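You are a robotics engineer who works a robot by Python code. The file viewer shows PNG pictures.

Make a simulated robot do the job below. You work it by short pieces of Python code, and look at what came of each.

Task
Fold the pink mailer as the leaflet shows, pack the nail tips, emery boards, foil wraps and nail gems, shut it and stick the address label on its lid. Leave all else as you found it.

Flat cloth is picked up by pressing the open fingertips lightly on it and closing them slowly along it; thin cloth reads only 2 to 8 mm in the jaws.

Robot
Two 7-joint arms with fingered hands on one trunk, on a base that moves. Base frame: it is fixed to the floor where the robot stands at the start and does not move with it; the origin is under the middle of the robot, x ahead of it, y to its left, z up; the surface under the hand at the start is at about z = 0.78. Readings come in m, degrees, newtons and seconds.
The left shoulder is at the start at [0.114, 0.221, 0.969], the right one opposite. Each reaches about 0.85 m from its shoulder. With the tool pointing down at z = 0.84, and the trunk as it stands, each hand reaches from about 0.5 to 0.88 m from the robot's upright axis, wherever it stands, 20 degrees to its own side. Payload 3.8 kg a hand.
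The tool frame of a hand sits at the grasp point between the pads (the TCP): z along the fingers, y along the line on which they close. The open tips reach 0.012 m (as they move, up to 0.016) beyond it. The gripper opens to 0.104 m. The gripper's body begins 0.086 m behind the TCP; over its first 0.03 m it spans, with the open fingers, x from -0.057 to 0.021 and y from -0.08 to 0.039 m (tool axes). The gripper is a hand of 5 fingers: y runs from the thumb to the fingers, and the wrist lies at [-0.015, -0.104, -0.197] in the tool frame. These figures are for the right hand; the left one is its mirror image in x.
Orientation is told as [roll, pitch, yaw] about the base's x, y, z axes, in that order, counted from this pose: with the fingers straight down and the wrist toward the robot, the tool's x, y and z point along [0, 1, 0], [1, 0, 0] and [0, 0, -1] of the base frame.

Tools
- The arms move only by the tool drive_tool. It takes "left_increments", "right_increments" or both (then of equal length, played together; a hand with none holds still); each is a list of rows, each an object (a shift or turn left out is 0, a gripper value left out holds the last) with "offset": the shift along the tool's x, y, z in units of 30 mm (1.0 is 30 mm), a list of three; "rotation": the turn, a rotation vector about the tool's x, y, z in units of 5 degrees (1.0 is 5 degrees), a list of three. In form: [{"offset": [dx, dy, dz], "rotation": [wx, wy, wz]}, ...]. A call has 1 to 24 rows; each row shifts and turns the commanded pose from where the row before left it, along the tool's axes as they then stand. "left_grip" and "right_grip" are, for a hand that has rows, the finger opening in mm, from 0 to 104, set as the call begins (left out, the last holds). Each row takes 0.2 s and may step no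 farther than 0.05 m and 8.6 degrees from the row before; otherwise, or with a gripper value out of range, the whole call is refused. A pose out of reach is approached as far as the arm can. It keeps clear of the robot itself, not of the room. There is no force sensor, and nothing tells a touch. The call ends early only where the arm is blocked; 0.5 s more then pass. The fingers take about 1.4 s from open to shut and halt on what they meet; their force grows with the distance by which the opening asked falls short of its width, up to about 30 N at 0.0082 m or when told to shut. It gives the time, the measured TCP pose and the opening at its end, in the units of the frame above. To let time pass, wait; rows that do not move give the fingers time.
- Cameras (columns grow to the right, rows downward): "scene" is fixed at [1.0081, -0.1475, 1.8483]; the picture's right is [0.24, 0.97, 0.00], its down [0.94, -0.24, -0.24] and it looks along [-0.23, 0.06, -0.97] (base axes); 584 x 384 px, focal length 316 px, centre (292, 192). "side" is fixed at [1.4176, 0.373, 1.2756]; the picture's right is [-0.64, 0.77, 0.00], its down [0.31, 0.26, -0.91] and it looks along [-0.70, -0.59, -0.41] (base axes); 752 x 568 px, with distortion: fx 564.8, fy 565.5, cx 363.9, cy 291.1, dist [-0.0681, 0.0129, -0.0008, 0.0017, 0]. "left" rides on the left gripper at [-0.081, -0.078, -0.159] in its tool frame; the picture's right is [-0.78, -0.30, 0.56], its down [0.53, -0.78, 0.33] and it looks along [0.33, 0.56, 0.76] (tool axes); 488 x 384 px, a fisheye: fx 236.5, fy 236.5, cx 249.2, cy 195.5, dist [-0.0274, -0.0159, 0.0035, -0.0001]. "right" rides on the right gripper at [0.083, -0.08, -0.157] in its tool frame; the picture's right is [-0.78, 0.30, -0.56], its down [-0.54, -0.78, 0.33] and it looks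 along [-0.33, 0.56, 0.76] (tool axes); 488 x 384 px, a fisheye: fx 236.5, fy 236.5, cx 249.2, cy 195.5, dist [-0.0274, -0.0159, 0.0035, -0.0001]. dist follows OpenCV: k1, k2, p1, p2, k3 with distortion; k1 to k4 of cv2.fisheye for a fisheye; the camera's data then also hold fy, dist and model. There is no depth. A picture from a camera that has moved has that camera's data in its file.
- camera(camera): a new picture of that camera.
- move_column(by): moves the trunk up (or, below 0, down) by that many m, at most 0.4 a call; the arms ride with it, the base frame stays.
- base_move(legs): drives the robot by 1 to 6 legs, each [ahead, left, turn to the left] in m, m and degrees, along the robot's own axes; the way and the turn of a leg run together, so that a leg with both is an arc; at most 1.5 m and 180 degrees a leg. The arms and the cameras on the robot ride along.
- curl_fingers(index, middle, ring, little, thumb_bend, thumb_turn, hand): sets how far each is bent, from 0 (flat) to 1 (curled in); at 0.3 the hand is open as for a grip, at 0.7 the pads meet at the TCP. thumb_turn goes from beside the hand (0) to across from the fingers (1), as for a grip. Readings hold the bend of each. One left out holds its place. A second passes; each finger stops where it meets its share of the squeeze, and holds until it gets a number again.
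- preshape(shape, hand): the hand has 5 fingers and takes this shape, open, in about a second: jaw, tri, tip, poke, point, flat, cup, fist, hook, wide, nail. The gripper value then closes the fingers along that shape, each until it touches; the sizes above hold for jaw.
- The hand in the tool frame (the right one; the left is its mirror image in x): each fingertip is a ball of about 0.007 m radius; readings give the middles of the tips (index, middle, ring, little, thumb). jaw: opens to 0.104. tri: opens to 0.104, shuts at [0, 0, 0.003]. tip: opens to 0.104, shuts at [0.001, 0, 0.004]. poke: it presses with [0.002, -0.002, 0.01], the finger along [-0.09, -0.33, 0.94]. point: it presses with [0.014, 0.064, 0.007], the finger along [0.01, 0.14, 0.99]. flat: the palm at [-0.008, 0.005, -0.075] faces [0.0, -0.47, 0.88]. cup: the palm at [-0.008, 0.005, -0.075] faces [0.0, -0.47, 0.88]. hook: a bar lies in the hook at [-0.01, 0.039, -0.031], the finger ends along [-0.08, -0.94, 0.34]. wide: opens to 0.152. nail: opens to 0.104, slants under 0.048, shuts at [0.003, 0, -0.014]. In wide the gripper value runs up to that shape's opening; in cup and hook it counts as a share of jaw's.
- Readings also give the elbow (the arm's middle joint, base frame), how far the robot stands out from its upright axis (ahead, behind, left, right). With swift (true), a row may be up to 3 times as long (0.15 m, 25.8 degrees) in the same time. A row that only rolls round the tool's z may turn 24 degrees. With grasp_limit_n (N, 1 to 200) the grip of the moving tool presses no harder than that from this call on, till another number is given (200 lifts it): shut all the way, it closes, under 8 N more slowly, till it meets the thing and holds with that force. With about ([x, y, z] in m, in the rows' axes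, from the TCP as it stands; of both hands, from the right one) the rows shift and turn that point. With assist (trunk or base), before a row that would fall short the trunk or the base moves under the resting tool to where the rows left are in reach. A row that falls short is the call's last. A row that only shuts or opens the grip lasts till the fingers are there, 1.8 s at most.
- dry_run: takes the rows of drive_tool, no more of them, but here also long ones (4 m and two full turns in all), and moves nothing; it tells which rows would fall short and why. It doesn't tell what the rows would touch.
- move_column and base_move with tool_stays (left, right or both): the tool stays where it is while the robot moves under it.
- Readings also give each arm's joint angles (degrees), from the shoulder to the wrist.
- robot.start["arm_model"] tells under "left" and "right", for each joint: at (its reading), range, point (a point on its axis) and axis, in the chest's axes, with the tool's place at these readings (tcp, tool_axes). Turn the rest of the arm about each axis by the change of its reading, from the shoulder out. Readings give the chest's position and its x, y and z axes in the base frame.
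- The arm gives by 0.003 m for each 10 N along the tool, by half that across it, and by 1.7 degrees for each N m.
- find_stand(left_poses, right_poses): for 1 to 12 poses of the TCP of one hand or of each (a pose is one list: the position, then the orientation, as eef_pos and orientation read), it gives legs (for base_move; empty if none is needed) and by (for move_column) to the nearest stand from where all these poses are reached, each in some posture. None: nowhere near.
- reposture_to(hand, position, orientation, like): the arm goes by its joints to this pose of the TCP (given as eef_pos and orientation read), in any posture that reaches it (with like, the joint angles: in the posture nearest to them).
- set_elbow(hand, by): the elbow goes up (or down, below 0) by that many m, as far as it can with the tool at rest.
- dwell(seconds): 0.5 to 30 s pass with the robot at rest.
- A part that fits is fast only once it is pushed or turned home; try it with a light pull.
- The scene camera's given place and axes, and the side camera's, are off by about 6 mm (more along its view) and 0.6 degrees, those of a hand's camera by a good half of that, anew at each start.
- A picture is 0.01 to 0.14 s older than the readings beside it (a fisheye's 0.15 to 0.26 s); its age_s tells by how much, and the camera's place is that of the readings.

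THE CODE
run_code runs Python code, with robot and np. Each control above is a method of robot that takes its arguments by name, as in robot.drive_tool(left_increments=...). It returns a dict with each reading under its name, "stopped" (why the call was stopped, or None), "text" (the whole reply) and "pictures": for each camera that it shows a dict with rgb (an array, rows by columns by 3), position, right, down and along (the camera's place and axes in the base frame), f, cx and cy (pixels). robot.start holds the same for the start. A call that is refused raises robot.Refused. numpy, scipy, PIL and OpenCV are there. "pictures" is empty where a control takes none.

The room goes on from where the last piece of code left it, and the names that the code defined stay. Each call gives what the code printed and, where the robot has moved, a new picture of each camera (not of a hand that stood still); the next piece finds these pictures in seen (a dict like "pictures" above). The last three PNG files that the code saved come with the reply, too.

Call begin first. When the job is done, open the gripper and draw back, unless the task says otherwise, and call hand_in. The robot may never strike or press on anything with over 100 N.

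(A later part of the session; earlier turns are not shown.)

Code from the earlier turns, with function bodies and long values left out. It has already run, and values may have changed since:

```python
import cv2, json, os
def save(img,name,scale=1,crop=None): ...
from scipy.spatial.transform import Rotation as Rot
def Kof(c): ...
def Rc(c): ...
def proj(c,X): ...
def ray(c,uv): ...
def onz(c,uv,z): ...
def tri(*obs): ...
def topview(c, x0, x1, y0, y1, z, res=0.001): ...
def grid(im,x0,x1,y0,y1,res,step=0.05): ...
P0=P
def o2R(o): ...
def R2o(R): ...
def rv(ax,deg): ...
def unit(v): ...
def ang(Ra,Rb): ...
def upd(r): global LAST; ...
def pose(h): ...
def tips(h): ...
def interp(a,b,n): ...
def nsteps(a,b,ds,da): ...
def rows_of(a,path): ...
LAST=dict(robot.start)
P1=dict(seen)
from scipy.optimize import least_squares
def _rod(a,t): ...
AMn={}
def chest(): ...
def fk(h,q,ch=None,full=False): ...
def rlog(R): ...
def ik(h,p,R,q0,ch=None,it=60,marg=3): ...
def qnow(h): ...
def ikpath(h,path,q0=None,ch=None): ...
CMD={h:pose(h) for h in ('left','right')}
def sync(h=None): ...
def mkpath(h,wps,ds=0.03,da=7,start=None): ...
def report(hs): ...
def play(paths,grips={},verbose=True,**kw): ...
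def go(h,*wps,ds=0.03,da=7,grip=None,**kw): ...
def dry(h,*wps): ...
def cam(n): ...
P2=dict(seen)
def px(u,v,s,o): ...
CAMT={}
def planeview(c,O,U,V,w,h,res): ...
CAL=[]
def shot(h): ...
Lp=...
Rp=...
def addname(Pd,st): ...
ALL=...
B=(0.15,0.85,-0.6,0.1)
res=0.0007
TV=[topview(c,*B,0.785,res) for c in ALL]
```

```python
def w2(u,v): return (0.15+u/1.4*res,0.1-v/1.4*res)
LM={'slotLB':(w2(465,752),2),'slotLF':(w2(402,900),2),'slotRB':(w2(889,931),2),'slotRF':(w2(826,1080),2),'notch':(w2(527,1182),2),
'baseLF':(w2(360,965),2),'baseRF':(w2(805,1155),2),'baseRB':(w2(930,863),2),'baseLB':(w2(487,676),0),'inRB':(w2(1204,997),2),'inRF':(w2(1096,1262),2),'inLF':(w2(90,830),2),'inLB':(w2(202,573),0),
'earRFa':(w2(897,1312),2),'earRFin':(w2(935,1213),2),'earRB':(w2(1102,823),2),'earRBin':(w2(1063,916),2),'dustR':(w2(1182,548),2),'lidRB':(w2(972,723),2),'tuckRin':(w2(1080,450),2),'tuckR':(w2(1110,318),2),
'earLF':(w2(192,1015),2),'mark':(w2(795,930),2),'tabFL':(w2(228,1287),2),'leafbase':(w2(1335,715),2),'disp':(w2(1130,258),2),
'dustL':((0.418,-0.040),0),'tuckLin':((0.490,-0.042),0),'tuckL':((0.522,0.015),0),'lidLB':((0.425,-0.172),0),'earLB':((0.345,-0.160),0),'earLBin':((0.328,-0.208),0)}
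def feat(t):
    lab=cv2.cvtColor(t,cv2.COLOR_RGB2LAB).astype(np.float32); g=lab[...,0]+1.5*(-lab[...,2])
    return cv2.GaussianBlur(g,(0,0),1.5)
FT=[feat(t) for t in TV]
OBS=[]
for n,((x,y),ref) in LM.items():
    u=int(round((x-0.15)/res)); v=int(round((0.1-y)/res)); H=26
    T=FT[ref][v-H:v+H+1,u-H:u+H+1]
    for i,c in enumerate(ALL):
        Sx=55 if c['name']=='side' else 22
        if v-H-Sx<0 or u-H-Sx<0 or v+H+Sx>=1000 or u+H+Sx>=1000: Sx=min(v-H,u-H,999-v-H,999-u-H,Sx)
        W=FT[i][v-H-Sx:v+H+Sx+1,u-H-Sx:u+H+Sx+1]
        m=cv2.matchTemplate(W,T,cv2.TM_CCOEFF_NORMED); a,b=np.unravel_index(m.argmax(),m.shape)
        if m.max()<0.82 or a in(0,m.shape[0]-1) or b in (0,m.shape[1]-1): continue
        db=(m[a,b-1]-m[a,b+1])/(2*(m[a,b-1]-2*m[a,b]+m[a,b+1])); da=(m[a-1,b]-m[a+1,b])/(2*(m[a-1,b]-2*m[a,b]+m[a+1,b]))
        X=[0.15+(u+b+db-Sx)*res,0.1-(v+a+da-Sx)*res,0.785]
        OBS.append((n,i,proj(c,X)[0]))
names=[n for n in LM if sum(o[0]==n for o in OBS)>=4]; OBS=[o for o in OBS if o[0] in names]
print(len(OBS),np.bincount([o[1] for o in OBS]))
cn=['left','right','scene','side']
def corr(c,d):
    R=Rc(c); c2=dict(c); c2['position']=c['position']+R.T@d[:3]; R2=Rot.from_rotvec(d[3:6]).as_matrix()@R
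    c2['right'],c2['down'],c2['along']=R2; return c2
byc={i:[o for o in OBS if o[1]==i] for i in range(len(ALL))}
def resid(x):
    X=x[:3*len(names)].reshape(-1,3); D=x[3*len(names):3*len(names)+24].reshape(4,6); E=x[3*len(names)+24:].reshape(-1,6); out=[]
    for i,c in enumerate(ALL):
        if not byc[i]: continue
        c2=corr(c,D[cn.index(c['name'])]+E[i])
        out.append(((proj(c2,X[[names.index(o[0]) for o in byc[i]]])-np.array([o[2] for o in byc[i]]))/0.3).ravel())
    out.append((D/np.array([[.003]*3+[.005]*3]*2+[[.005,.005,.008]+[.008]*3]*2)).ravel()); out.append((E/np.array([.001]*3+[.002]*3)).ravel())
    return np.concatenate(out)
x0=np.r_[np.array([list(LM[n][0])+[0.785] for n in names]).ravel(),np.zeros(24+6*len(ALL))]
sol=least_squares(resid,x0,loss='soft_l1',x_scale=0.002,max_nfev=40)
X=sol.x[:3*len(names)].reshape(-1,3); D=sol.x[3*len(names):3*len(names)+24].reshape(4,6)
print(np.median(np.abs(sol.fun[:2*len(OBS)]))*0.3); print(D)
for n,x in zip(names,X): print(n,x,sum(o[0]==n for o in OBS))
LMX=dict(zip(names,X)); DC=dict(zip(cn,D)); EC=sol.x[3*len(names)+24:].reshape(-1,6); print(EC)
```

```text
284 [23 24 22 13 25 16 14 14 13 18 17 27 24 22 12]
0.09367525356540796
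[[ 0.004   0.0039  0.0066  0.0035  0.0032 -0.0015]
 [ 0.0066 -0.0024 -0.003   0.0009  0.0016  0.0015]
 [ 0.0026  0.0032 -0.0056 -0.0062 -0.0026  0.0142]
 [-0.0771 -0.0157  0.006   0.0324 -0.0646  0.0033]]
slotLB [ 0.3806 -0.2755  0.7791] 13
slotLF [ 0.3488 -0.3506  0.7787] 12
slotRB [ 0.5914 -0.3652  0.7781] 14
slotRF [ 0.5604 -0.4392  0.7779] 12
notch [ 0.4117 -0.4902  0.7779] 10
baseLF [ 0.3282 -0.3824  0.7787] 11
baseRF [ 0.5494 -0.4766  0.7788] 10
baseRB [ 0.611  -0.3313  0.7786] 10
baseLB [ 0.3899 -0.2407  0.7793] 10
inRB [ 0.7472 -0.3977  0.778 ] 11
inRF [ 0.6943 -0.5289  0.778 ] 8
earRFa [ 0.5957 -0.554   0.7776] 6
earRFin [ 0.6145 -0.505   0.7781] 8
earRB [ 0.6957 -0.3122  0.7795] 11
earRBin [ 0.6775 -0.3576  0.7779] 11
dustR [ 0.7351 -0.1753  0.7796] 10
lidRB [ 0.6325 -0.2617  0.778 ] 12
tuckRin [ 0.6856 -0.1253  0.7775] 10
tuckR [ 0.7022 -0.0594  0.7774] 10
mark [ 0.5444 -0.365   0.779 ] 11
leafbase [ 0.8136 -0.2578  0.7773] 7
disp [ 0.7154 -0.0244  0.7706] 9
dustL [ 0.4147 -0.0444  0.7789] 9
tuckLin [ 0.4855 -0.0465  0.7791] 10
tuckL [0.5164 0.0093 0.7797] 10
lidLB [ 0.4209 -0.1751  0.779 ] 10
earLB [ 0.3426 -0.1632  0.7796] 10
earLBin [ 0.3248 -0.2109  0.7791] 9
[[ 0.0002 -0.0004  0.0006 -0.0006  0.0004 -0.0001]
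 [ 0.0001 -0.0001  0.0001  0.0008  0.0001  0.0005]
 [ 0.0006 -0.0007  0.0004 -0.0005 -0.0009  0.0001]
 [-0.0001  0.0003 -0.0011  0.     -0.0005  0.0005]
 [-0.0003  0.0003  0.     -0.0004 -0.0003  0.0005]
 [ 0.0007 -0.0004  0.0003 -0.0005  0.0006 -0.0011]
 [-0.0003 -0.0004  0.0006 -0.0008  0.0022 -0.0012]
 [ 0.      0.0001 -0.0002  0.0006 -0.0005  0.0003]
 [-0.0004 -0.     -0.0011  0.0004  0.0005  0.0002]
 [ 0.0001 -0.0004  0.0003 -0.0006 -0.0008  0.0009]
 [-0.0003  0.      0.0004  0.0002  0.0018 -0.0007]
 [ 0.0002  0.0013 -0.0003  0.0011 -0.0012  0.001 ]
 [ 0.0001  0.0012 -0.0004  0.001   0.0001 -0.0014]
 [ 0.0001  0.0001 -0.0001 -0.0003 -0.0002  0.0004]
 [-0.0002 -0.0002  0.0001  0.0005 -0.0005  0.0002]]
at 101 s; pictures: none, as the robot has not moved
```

```python
OBS=[o for o in OBS if o[1]!=14]
for n,uv in {'slotRF':(308,179),'slotRB':(351,217),'slotLF':(565,131),'slotLB':(618,164),'mark':(391,197)}.items(): OBS.append((n,14,np.array(px(*uv,3,(230,210)))))
byc={i:[o for o in OBS if o[1]==i] for i in range(len(ALL))}
x0=sol.x.copy(); x0[3*len(names)+18:3*len(names)+24]=0
sol=least_squares(resid,x0,loss='soft_l1',x_scale=0.002,max_nfev=60)
X=sol.x[:3*len(names)].reshape(-1,3); D=sol.x[3*len(names):3*len(names)+24].reshape(4,6); print(D)
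J=sol.jac; C=np.linalg.inv(J.T@J); sd=np.sqrt(np.diag(C)); print(sd[:12],sd[3*len(names):3*len(names)+24].reshape(4,6))
LMX=dict(zip(names,X)); DC=dict(zip(cn,D)); EC=sol.x[3*len(names)+24:].reshape(-1,6)
sl=np.array([LMX[k] for k in ('slotLB','slotLF','slotRB','slotRF')]); C0=sl.mean(0); ux=(sl[2]+sl[3]-sl[0]-sl[1])/2; print(C0,np.linalg.norm(ux),np.degrees(np.arctan2(ux[1],ux[0])))
th0=np.arctan2(ux[1],ux[0]); U0=np.array([np.cos(th0),np.sin(th0),0]); V0=np.array([-np.sin(th0),np.cos(th0),0])
for n in names: print(n,np.round([(LMX[n]-C0)@U0,(LMX[n]-C0)@V0,LMX[n][2]],4))
ims=[]
for i in (0,1,2,3,4,6,7,8):
    c=corr(ALL[i],DC[ALL[i]['name']]+EC[i]); im=planeview(c,C0-0.29*U0+0.38*V0,U0,-V0,0.58,0.55,0.0004).astype(float)
    bad=(im[...,0]-im[...,1]<15); im[bad]=np.nan; ims.append(im)
import warnings; warnings.simplefilter('ignore')
med=np.nan_to_num(np.nanmedian(ims,0)).astype(np.uint8)
save(grid(med,-0.29,0.29,-0.17,0.38,0.0004),'a.png')
```

```text
[[ 0.0027  0.0029  0.0056  0.0009  0.0023 -0.0029]
 [ 0.0073 -0.0039 -0.0044  0.0029 -0.0001 -0.0003]
 [ 0.0018  0.0019 -0.0056 -0.0053 -0.0023  0.0113]
 [ 0.0025  0.0027 -0.0048  0.0139  0.0024  0.0069]]
[0.0009 0.0008 0.0033 0.0009 0.0008 0.0034 0.0007 0.0007 0.0033 0.0007 0.0007 0.0034] [[0.0017 0.0016 0.0023 0.0021 0.0019 0.0023]
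 [0.0019 0.0014 0.0021 0.0023 0.0021 0.0023]
 [0.004  0.0042 0.0038 0.004  0.0038 0.0035]
 [0.005  0.0054 0.0066 0.0051 0.0043 0.005 ]]
[ 0.4705 -0.3574  0.7817] 0.2285258348792546 -23.076784596658054
slotLB [-0.1142  0.0406  0.7823]
slotLF [-0.1143 -0.0406  0.7816]
slotRB [0.1142 0.0399 0.7816]
slotRF [ 0.1143 -0.0399  0.7813]
notch [-0.0024 -0.1445  0.781 ]
baseLF [-0.1208 -0.0779  0.7817]
baseRF [ 0.1188 -0.0786  0.7821]
baseRB [0.119  0.0788 0.782 ]
baseLB [-0.1192  0.0763  0.7824]
inRB [0.2704 0.071  0.7806]
inRF [ 0.2721 -0.0704  0.7815]
earRFa [ 0.1913 -0.1316  0.7811]
earRFin [ 0.1896 -0.0793  0.7816]
earRB [0.1894 0.1295 0.7826]
earRBin [0.1902 0.0804 0.7813]
dustR [0.1725 0.2707 0.7826]
lidRB [0.1115 0.1509 0.7818]
tuckRin [0.1074 0.2962 0.7819]
tuckR [0.0967 0.3622 0.7826]
mark [0.0709 0.022  0.7823]
leafbase [0.2764 0.2248 0.7811]
disp [0.0924 0.3895 0.7832]
dustL [-0.1725  0.2661  0.7823]
tuckLin [-0.1069  0.2921  0.782 ]
tuckL [-0.1001  0.3556  0.7824]
lidLB [-0.1162  0.1485  0.7822]
earLB [-0.1927  0.1292  0.7826]
earLBin [-0.1906  0.0784  0.7821]
at 101 s; pictures: a.png
```

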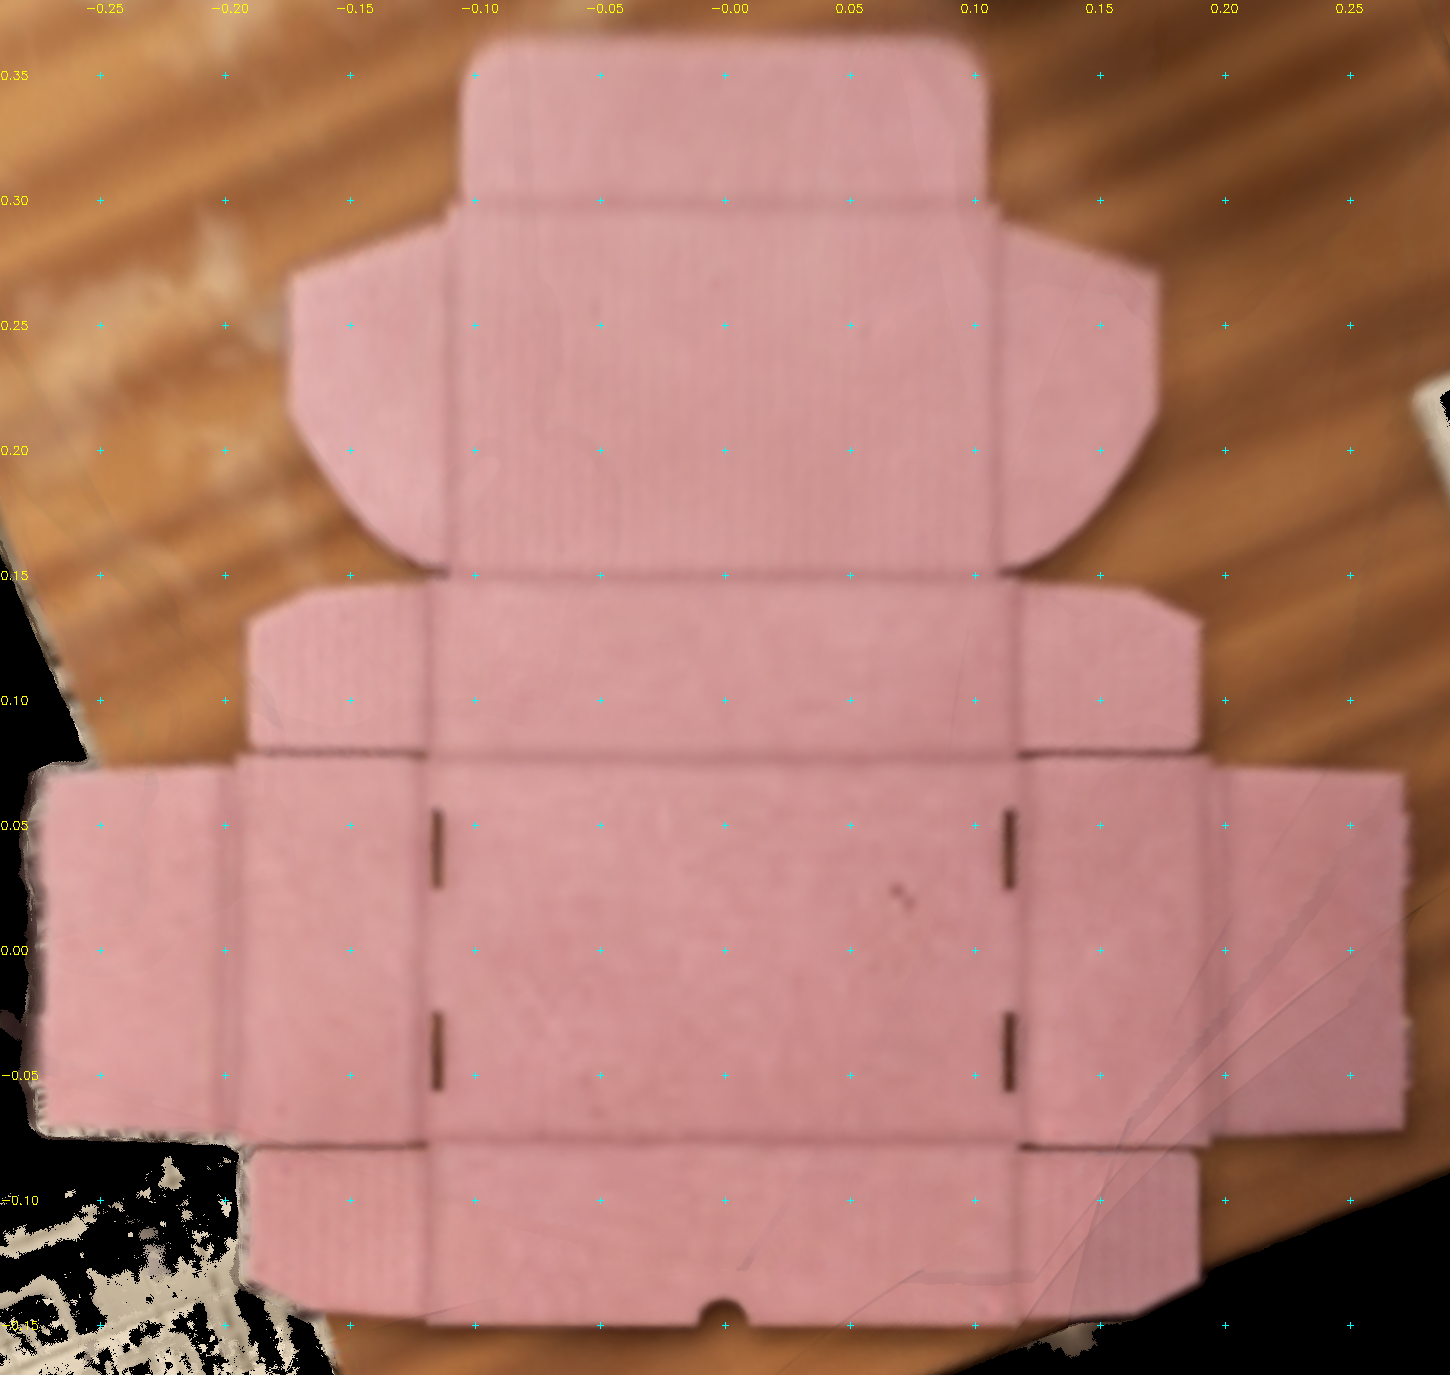

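```python
def fix(c,name=None):
    name=name or c['name']; c2=corr(c,DC[name]); c2['name']=name; return c2
def shot(h):
    c=dict(cam(h)); c['name']=h
    c['hands']={k:(pose(k),np.array(LAST[k+'_fingertips'])) for k in ('left','right')}
    return fix(c)
CAMT={'left':(np.array([-0.081,-0.078,-0.159]),CAMT['left'][1]),'right':(np.array([0.083,-0.08,-0.157]),CAMT['right'][1])}
def qmarg(h,q):
    m=AMn[h]; return np.degrees(np.minimum(q-m['lo'],m['hi']-q)).min()
def look(h,cpos,target,side=22,pref=None,ch=None,q0=None):
    # tool pose with the camera at cpos and the target in the free half of the picture
    t,Rm=CAMT[h]; s=1 if h=='left' else -1
    d_c=np.array([s*np.sin(np.radians(side)),0,np.cos(np.radians(side))]); d_t=Rm@d_c; d_w=unit(np.array(target)-cpos)
    pref=CMD[h][1] if pref is None else pref
    a=pref@d_t; ax=np.cross(a,d_w); R=rv(ax,np.degrees(np.arctan2(np.linalg.norm(ax),a@d_w)))@pref
    return np.array(cpos)-R@t,R
r=upd(robot.reposture_to(hand='right',position=[0.62,-0.52,1.08],orientation=[0,0,90],like=[90,40,-70,95,60,-80,45])); sync('right'); report(['right'])
go('right',([0.56,-0.45,0.97],o2R([0,0,90])))
p,R=look('left',np.array([0.30,-0.46,1.05]),[0.56,-0.46,1.03],side=28,pref=o2R([0,-30,50])); print(p,R2o(R))
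res_=ikpath('left',mkpath('left',[(p,R)])); print(max(a for q,a,b in res_),np.round(np.degrees(res_[-1][0])))
```

```text
right pos [ 0.6198 -0.5205  1.0811] ori [ 0.   0.  90.2] err mm [0. 0. 0.] deg 0.0 open 0.0 q [-50 119  84 114  81 -80  54]
  right pos [ 0.5611 -0.4497  0.9687] ori [ 0.1 -0.1 89.7] err mm [ 1.1  0.3 -1.3] deg 0.3 open 0.0 q [-54 136  65 103  73 -61  66]
[ 0.4683 -0.3672  1.0186] [-40.3986 -56.2919  41.3143]
0.00012472718570758984 [ 79.  -3. -11.  20. 110. -75. -73.]
at 107 s; pictures: scene, right, side
```

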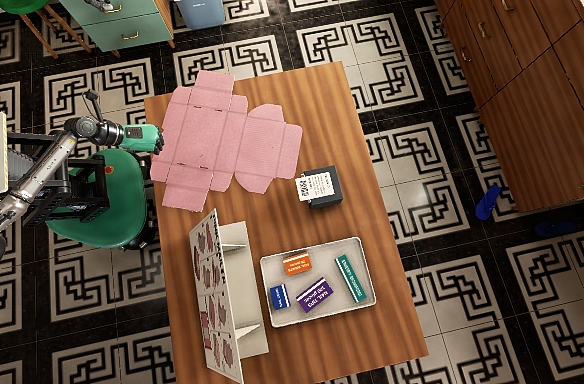

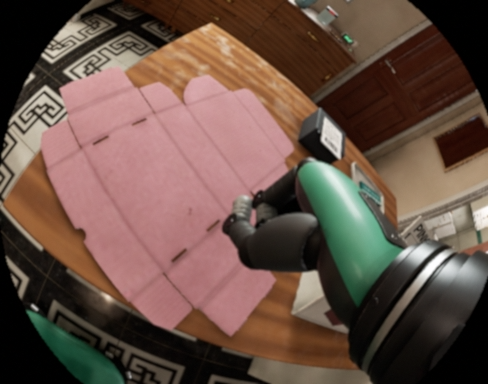

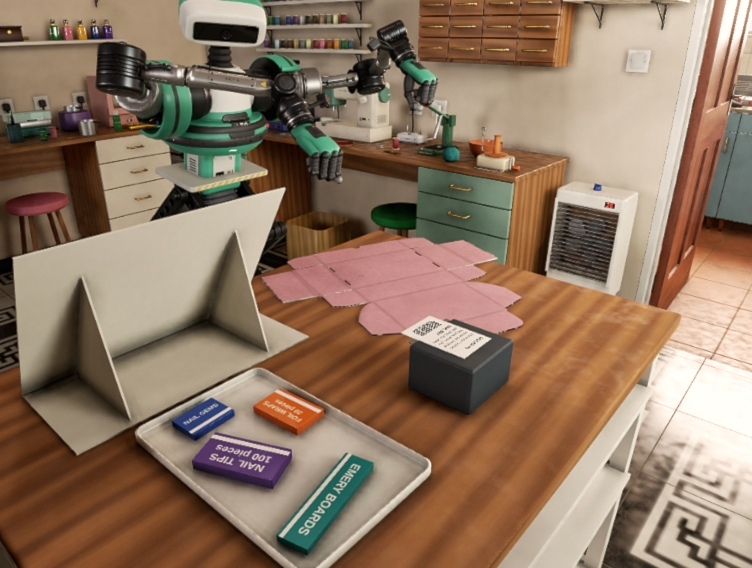

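```python
ql=qnow('left'); print(fk('left',ql)[0],fk('right',ql)[0],R2o(fk('right',ql)[1]))
qb=np.radians([85,78,-62,112,80,-80,40]); pb,Rb=fk('right',qb); print(pb,R2o(Rb))
go('right',([0.66,-0.52,1.08],o2R([0,0,90])),(pb,Rb))
try:
    r=upd(robot.reposture_to(hand='right',position=list(pb),orientation=list(R2o(Rb)),like=list(np.degrees(qb)))); sync('right'); report(['right'])
except robot.Refused as e: print(e)
```

```text
[ 0.1493 -0.5013  1.0823] [ 0.6759 -0.4958  1.0822] [-0.1635 -0.0991 91.3013]
[ 0.7339 -0.5431  0.987 ] [ 5.7334 10.578  86.0871]
  right pos [ 0.7358 -0.5428  0.9857] ori [ 5.6 10.5 85.6] err mm [ 1.9  0.3 -1.3] deg 0.5 open 0.0 q [-41 103  56 112  87 -68  42]
  right pos [ 0.7325 -0.5428  0.9859] ori [ 5.6 10.8 86. ] err mm [0. 0. 0.] deg 0.0 open 0.0 q [-27 105  43 112  91 -67  41]
at 114 s; pictures: scene, right, side
```

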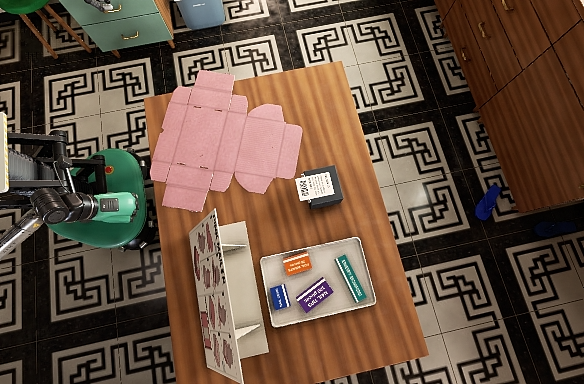

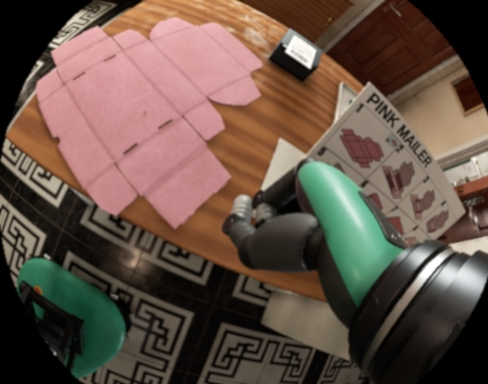

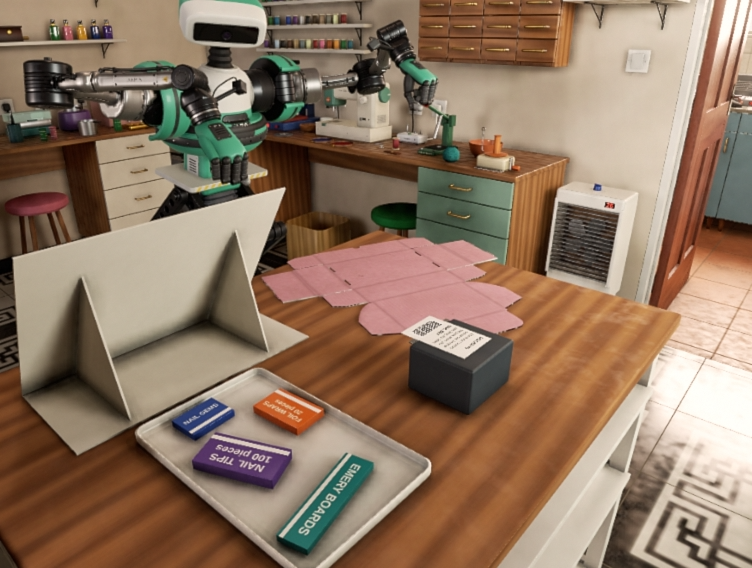

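```python
go('right',([0.70,-0.52,1.02],o2R([0,0,90])))
r=upd(robot.set_elbow(hand='right',by=-0.18)); report(['right']); print(LAST['right_elbow'],r['stopped'])
go('right',([0.62,-0.45,1.0],o2R([0,0,90])),([0.58,-0.40,0.97],o2R([0,0,90]))); print(LAST['right_elbow'])
```

```text
right pos [ 0.7022 -0.5215  1.0216] ori [ 0.2 -0.3 89.8] err mm [ 2.2 -1.5  1.6] deg 0.4 open 0.0 q [-25 110  43 117  82 -61  47]
  right pos [ 0.701  -0.5208  1.0217] ori [ 0.2 -0.3 89.8] err mm [ 1.  -0.8  1.7] deg 0.4 open 0.0 q [-56 104  79 117  76 -71  45]
[0.9164, -0.8795, 1.1616] None
  right pos [ 0.5814 -0.3998  0.9708] ori [ 0.2 -0.2 89.8] err mm [1.4 0.2 0.8] deg 0.3 open 0.0 q [-55 140  62  90  79 -55  57]
[0.8021, -0.7576, 1.2214]
at 118 s; pictures: scene, right, side
```

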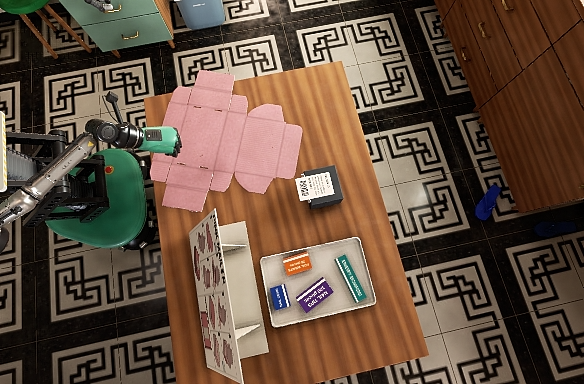

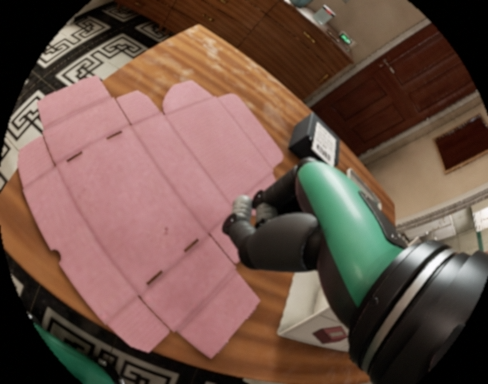

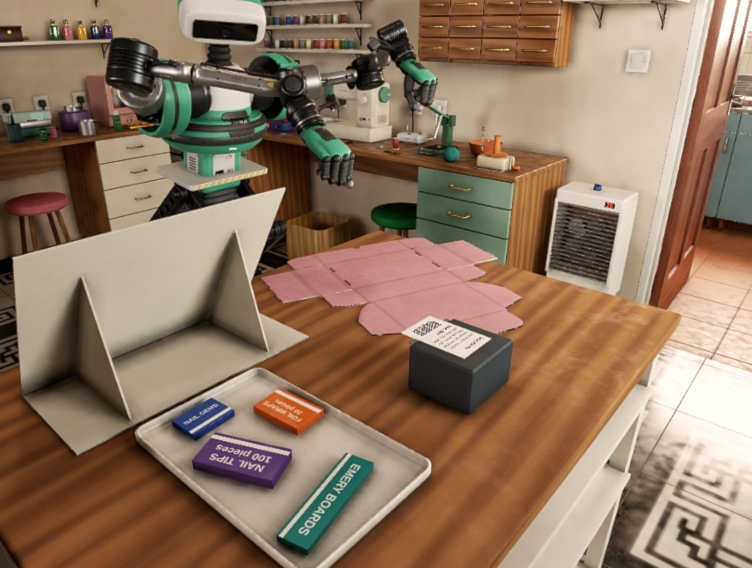

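```python
go('right',([0.66,-0.52,1.05],None),([0.80,-0.62,1.05],o2R([0,0,85]))); print(LAST['right_elbow'],LAST['chest position'])
r=upd(robot.set_elbow(hand='right',by=-0.2)); report(['right']); print(LAST['right_elbow'],r['stopped'])
```

```text
right pos [ 0.8009 -0.6209  1.0513] ori [ 0.3 -0.2 85.3] err mm [ 0.9 -0.9  1.3] deg 0.5 open 0.0 q [-33  78  68 128  78 -84  31]
[0.9308, -0.9997, 1.1053] [0.4172, -1.0276, 1.1427]
  right pos [ 0.802  -0.6207  1.0503] ori [ 0.3 -0.3 85.3] err mm [ 2.  -0.7  0.3] deg 0.5 open 0.0 q [  27   48   25  128   55 -114   18]
[0.8621, -0.8968, 0.9701] None
at 123 s; pictures: scene, right, side
```

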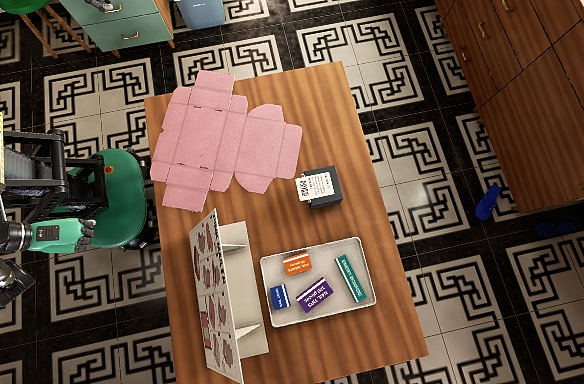

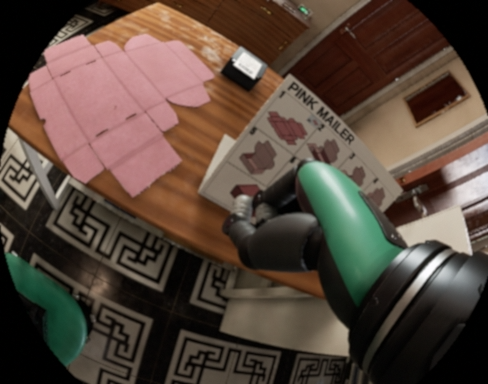

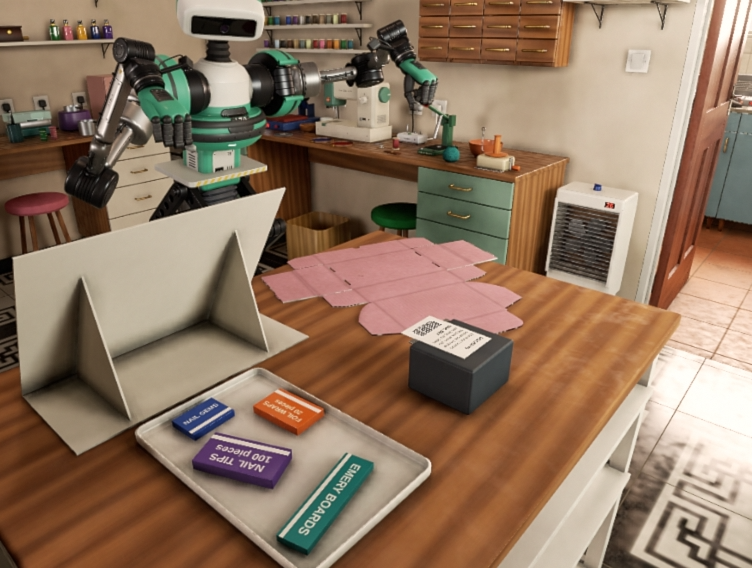

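```python
go('right',([0.66,-0.52,1.0],o2R([0,0,90])),([0.58,-0.45,0.96],rv([0,1,0],20)@o2R([0,0,90])))
p,R=look('left',np.array([0.27,-0.47,1.14]),[0.60,-0.47,1.02],side=28,pref=o2R([0,-20,50])); print(p,R2o(R))
res_=ikpath('left',mkpath('left',[(p,R)])); print(max(a for q,a,b in res_),np.round(np.degrees(res_[-1][0])))
go('left',(p,R))
HP={}
def handpic(c,h='right'):
    (p,R),T=c['hands'][h]
    im=planeview(c,p+R@np.array([0.005,-0.17,-0.24]),R[:,1],R[:,2],0.30,0.27,0.0006)
    im=cv2.convertScaleAbs(im,alpha=1.5)
    for y in np.arange(-0.15,0.13,0.05):
        for z in np.arange(-0.2,0.02,0.05): cv2.drawMarker(im,(int((y+0.17)/0.0006),int((z+0.24)/0.0006)),(255,255,0),cv2.MARKER_CROSS,7,1)
    for t in T: cv2.circle(im,(int((t[1]+0.17)/0.0006),int((t[2]+0.24)/0.0006)),int(0.007/0.0006),(255,0,0),1)
    return im
for s in ('fist','point','poke','jaw','flat','hook'):
    upd(robot.preshape(shape=s,hand='right')); upd(robot.dwell(seconds=1.0)); HP[s]=shot('left'); print(s,LAST['right_fingertips'])
ims=[handpic(c) for c in HP.values()]
save(np.vstack([np.hstack(ims[:3]),np.hstack(ims[3:])]),'a.png')
```

```text
right pos [ 0.581  -0.4488  0.9633] ori [20.  -0.2 89.8] err mm [1.  1.2 3.3] deg 0.3 open 0.0 q [ 48  33 -21 103  45 -84  37]
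[ 0.4184 -0.3816  1.0501] [-36.0773 -38.2968  40.1702]
9.493510667699024e-07 [ 74.  10. -28.  44. 107. -70. -44.]
  left pos [ 0.4188 -0.3836  1.0499] ori [-36.  -38.3  39.9] err mm [ 0.4 -2.  -0.2] deg 0.2 open 0.0 q [ 80  18 -53  45 133 -62 -49]
fist [[0.0049, -0.0051, -0.0576], [-0.0101, -0.007, -0.0581], [-0.0247, -0.0104, -0.0629], [-0.0368, -0.0096, -0.0671], [0.0201, 0.0182, -0.0199]]
point [[0.0142, 0.0621, 0.0002], [-0.0101, -0.0069, -0.0571], [-0.0254, -0.0085, -0.0632], [-0.037, -0.0092, -0.0666], [0.0168, 0.0306, -0.0277]]
poke [[0.0026, -0.001, 0.0038], [-0.0097, -0.0046, -0.0463], [-0.0255, -0.007, -0.0568], [-0.0383, -0.0087, -0.062], [0.0065, -0.0028, -0.0406]]
jaw [[0.0057, 0.0574, 0.0033], [-0.0111, 0.0587, 0.0044], [-0.0279, 0.0601, -0.0003], [-0.0428, 0.0562, -0.0188], [-0.0001, -0.0597, 0.0014]]
flat [[0.0111, 0.0952, -0.0232], [-0.0102, 0.1036, -0.0149], [-0.0322, 0.0983, -0.0243], [-0.0537, 0.0736, -0.033], [0.0423, 0.0571, -0.0471]]
hook [[0.0074, 0.033, -0.0162], [-0.0096, 0.0366, -0.0095], [-0.0281, 0.0316, -0.0144], [-0.0472, 0.0218, -0.0313], [0.0489, 0.0488, -0.0418]]
at 141 s; pictures: scene, right, left, side, a.png
```

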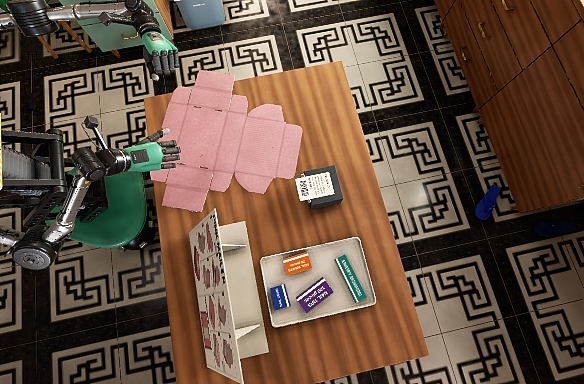

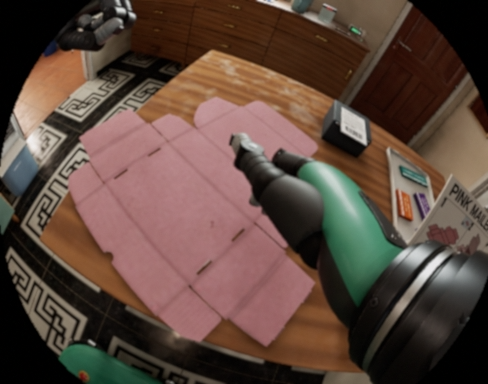

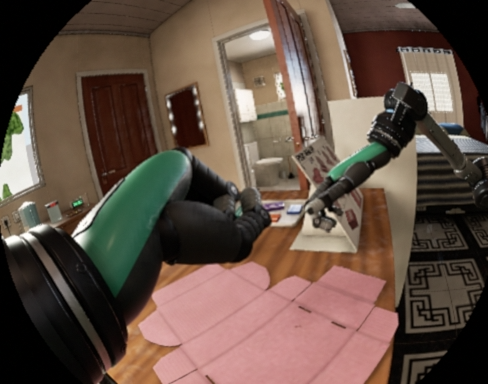

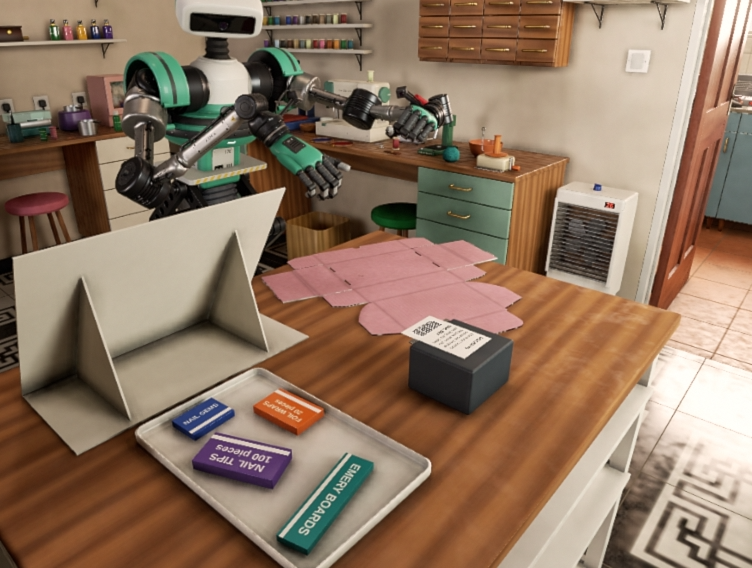

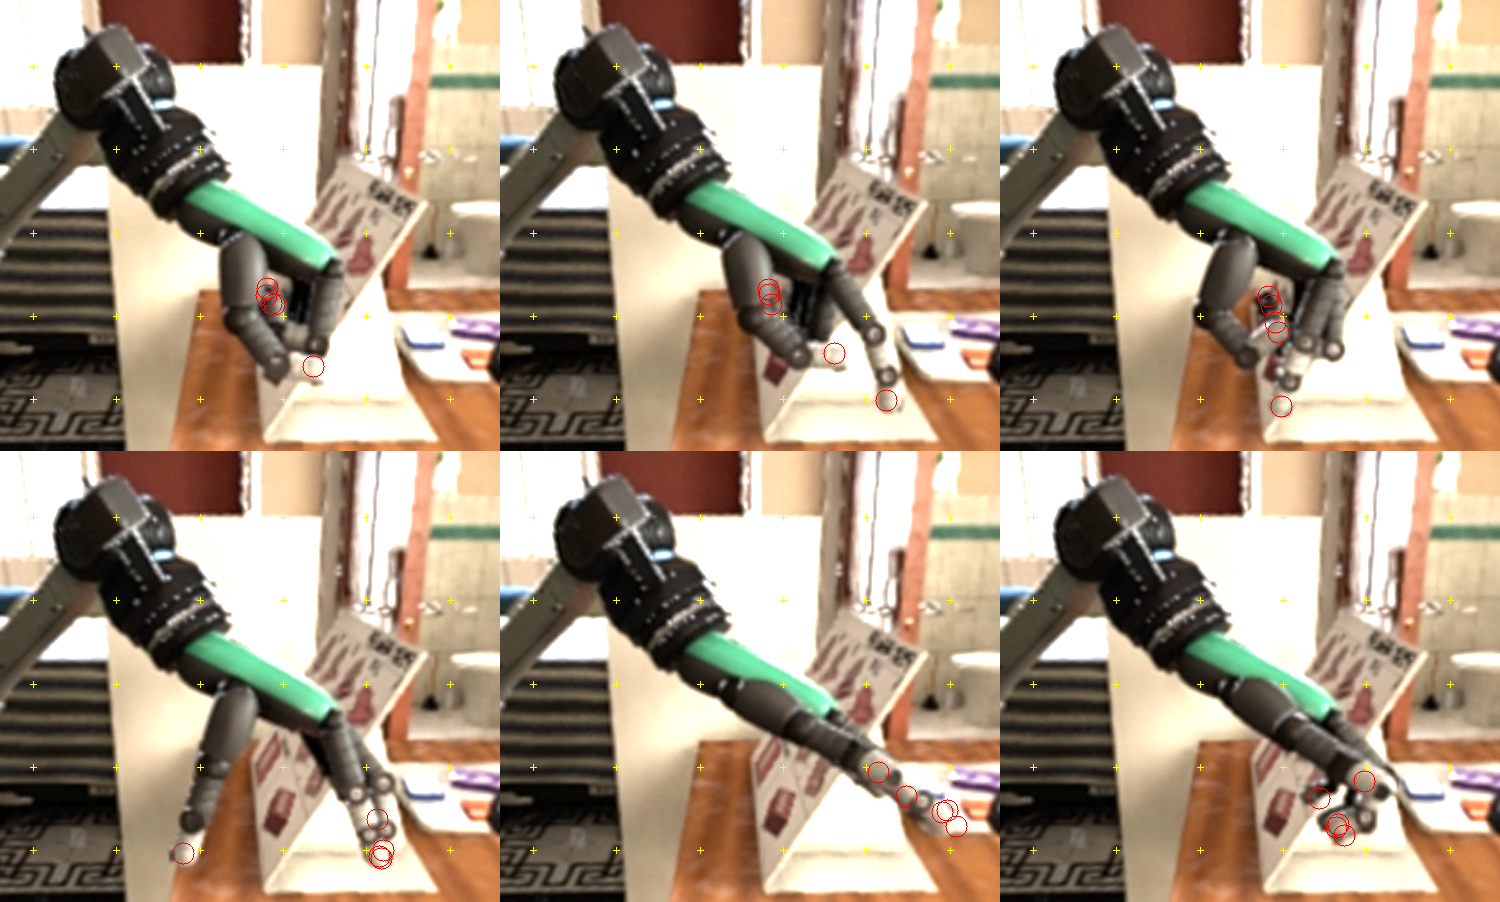

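```python
lib3=r'''
def _rect(u0,u1,v0,v1): return [(u0,v0),(u1,v0),(u1,v1),(u0,v1)]
PAN={}
PAN['base']=(None,None,None,_rect(-.122,.122,-.076,.076))
PAN['F']=('base',(0,-.076),(-1,0),[(-.1185,-.076),(.1185,-.076),(.1185,-.150),(.01,-.150),(.007,-.143),(0,-.14),(-.007,-.143),(-.01,-.150),(-.1185,-.150)])
PAN['K']=('base',(0,.076),(1,0),_rect(-.1185,.1185,.076,.150))
PAN['lid']=('K',(0,.150),(1,0),_rect(-.110,.110,.150,.298))
PAN['T']=('lid',(0,.298),(1,0),[(-.105,.298),(.105,.298),(.105,.346),(.099,.360),(.085,.366),(-.085,.366),(-.099,.360),(-.105,.346)])
for s,n in ((-1,'L'),(1,'R')):
    ax=(0,-s)
    for t,w in ((-1,'F'),(1,'K')):
        PAN['e'+w+n]=(w,(s*.1185,0),ax,[(s*a,t*b) for a,b in [(.1185,.080),(.190,.080),(.190,.131),(.167,.144),(.1185,.147)]])
    PAN['s'+n]=('base',(s*.122,0),ax,_rect(s*.122,s*.194,-.078,.078))
    PAN['b'+n]=('s'+n,(s*.194,0),ax,_rect(s*.194,s*.202,-.074,.074))
    PAN['i'+n]=('b'+n,(s*.202,0),ax,[(s*.202,-.074),(s*.272,-.072),(s*.272,.072),(s*.202,.074)])
    PAN['d'+n]=('lid',(s*.110,0),ax,[(s*a,b) for a,b in [(.110,.152),(.125,.156),(.14,.168),(.155,.185),(.174,.215),(.174,.270),(.110,.292)]])
def frames(bx):
    R=rv([0,0,1],bx['th'])@rv([1,0,0],bx.get('rx',0))@rv([0,1,0],bx.get('ry',0)); T={'base':(R,np.array([bx['x'],bx['y'],bx['z']]))}
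    for n,(par,pt,ax,poly) in PAN.items():
        if par is None: continue
        Rp,tp=T[par]; Ri=_rod(np.array([ax[0],ax[1],0.]),np.radians(bx.get(n,0))); p=np.array([pt[0],pt[1],0.])
        T[n]=(Rp@Ri,tp+Rp@(p-Ri@p))
    return T
def ppt(bx,n,u,v,w=0):
    R,t=frames(bx)[n]; return R@np.array([u,v,w])+t
def bpt(bx,u,v,w=0): return ppt(bx,'base',u,v,w)
def polys(bx):
    T=frames(bx); return {n:np.c_[np.array(PAN[n][3]),np.zeros(len(PAN[n][3]))]@T[n][0].T+T[n][1] for n in PAN}
def dense(Pn,closed=True,k=8):
    Q=np.vstack([Pn,Pn[:1]]) if closed else Pn
    return np.vstack([Q[i]+(Q[i+1]-Q[i])*t for i in range(len(Q)-1) for t in np.linspace(0,1,k)])
def overlay(c,bx,scale=3,crop=None,col=(0,255,255),pts=None,only=None,gain=1.0):
    im=c['rgb']
    if crop is None:
        uv=proj(c,np.vstack(list(polys(bx).values()))); H,W=im.shape[:2]
        crop=(int(max(0,uv[:,0].min()-20)),int(max(0,uv[:,1].min()-20)),int(min(W,uv[:,0].max()+20)),int(min(H,uv[:,1].max()+20)))
    x0,y0,x1,y1=crop; im=cv2.convertScaleAbs(cv2.resize(im[y0:y1,x0:x1],None,fx=scale,fy=scale,interpolation=cv2.INTER_CUBIC),alpha=gain)
    f=lambda X:np.round(((proj(c,X)-[x0,y0]+0.5)*scale-0.5)*16).astype(np.int32)
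    if col is not None:
        for n,Pn in polys(bx).items():
            if only is None or n in only: cv2.polylines(im,[f(dense(Pn))],False,col,1,cv2.LINE_AA,4)
        for su in (-1,1):
            for sv in (-1,1): cv2.polylines(im,[f(np.array([bpt(bx,su*.1143,sv*.025),bpt(bx,su*.1143,sv*.056)]))],False,(255,255,0),1,cv2.LINE_AA,4)
    if pts is not None:
        for p in f(pts): cv2.circle(im,tuple(int(a) for a in p),3*16,(255,0,0),1,cv2.LINE_AA,4)
    overlay.last=(crop,scale); return im
MCP=np.array([[.009,.024,-.078],[-.011,.026,-.076],[-.030,.021,-.078],[-.047,.010,-.082]]); LNK=np.array([[.046,.027,.017],[.049,.030,.018],[.048,.029,.018],[.039,.025,.017]])
def _chain(m,t,L,bend,k=0.7):
    d=np.linalg.norm(t-m); e=(t-m)/d; b=bend-(bend@e)*e; b/=np.linalg.norm(b)
    a=np.linspace(0,2.1,60); X=L[0]+L[1]*np.cos(a)+L[2]*np.cos(a*(1+k)); Y=L[1]*np.sin(a)+L[2]*np.sin(a*(1+k)); i=np.argmin(np.abs(np.hypot(X,Y)-d))
    ph=np.arctan2(Y[i],X[i]); j1=m+L[0]*(np.cos(ph)*e+np.sin(ph)*b); j2=j1+L[1]*(np.cos(ph-a[i])*e+np.sin(ph-a[i])*b); return [m,j1,j2,t]
def handsph(h,T):
    T=np.array(T,float); s=1 if h=='right' else -1; T=T*[s,1,1]; S=[];N=[]
    def cap(a,b,r0,r1,n):
        k=max(2,int(np.linalg.norm(np.array(b)-a)/0.006)+1)
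        for t in np.linspace(0,1,k): S.append(np.r_[np.array(a)+(np.array(b)-a)*t,r0+(r1-r0)*t]); N.append(n)
    for i,n in enumerate(('index','middle','ring','little')):
        e=T[i]-MCP[i]; c=_chain(MCP[i],T[i],LNK[i],np.array([0,e[2],-e[1]]))
        cap(c[0],c[1],.009,.0085,n+'1'); cap(c[1],c[2],.008,.008,n+'2'); cap(c[2],c[3],.0075,.007,n+'3')
    c=_chain(np.array([.010,-.030,-.098]),T[4],np.array([.051,.034,.020]),np.array([0.25,-1,-0.3]))
    cap(c[0],c[1],.016,.013,'thumb1'); cap(c[1],c[2],.010,.009,'thumb2'); cap(c[2],c[3],.008,.007,'thumb3')
    for x,xm in ((.008,.009),(-.012,-.011),(-.03,-.03),(-.042,-.046)): cap([x,-.045,-.113],[xm,.018 if xm>-.04 else .006,-.084],.016,.013,'palm')
    cap([-.015,-.062,-.135],[-.015,-.085,-.165],.030,.031,'flange'); cap([-.03,-.104,-.197],[0,-.104,-.197],.036,.036,'wrist'); cap([.02,-.085,-.16],[.083,-.085,-.165],.01,.01,'cam'); cap([.083,-.082,-.16],[.088,-.09,-.17],.022,.022,'cam')
    S=np.array(S); S[:,0]*=s; return S,np.array(N)
def world(S,p,R): return np.c_[p+S[:,:3]@R.T,S[:,3]]
def polydist(Q,poly):
    Pn=np.array(poly); A=Pn; Bq=np.roll(Pn,-1,0); d=Bq-A; q=Q[:,None,:2]-A[None]
    t=np.clip((q*d).sum(2)/(d*d).sum(1),0,1); e=np.linalg.norm(q-t[...,None]*d,axis=2).min(1)
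    y=Q[:,1][:,None]; x=Q[:,0][:,None]
    ins=(((A[:,1]>y)!=(Bq[:,1]>y))&(x<d[:,0]*(y-A[:,1])/np.where(d[:,1]==0,1e-12,d[:,1])+A[:,0])).sum(1)%2==1
    return np.hypot(np.where(ins,0,e),Q[:,2])
def boxdist(W,R,t,lo,hi):
    Q=(W[:,:3]-t)@R; d=np.maximum(np.maximum(lo-Q,Q-hi),0); return np.linalg.norm(d,axis=1)-W[:,3]
def clear(h,T,p,R,bx=None,lim=0.004,other=None):
    S,N=handsph(h,T) if not isinstance(T,tuple) else T; W=world(S,p,R); out={}
    if bx is not None:
        for n,(Rp,tp) in frames(bx).items(): out[n]=polydist((W[:,:3]-tp)@Rp,PAN[n][3])-W[:,3]-0.001
    for n,(Rb,tb,lo,hi) in OBST.items(): out[n]=boxdist(W,Rb,tb,np.array(lo),np.array(hi))
    if other is not None: out['other']=(np.linalg.norm(W[:,None,:3]-other[None,:,:3],axis=2)-W[:,None,3]-other[None,:,3]).min(1)
    return {n:(str(N[d.argmin()]),round(float(d.min())*1000,1)) for n,d in out.items() if d.min()<lim}
def armsph(h,q,ch=None):
    p,R,pts,axs=fk(h,q,ch,True); return np.array([np.r_[pts[3]+(pts[5]-pts[3])*t,0.055-0.025*min(1,t*3)] for t in np.linspace(0,1,12)])
def handW(h): 
    return np.vstack([world(handsph(h,LAST[h+'_fingertips'])[0],*pose(h)),armsph(h,qnow(h))])
'''
exec(lib3)
BX=dict(x=C0[0],y=C0[1],z=0.781,th=np.degrees(th0))
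B=(0.2,0.95,-0.62,0.28)
save(grid(topview(corr(ALL[5],DC['right']+EC[5]),*B,0.780,0.0007),*B,0.0007),'a.png')
save(overlay(fix(seen['side'],'side'),BX,4),'b.png')
save(grid(topview(corr(ALL[0],DC['left']+EC[0]),*B,0.780,0.0007),*B,0.0007),'c.png')
```

```text
at 141 s; pictures: a.png, b.png, c.png
```

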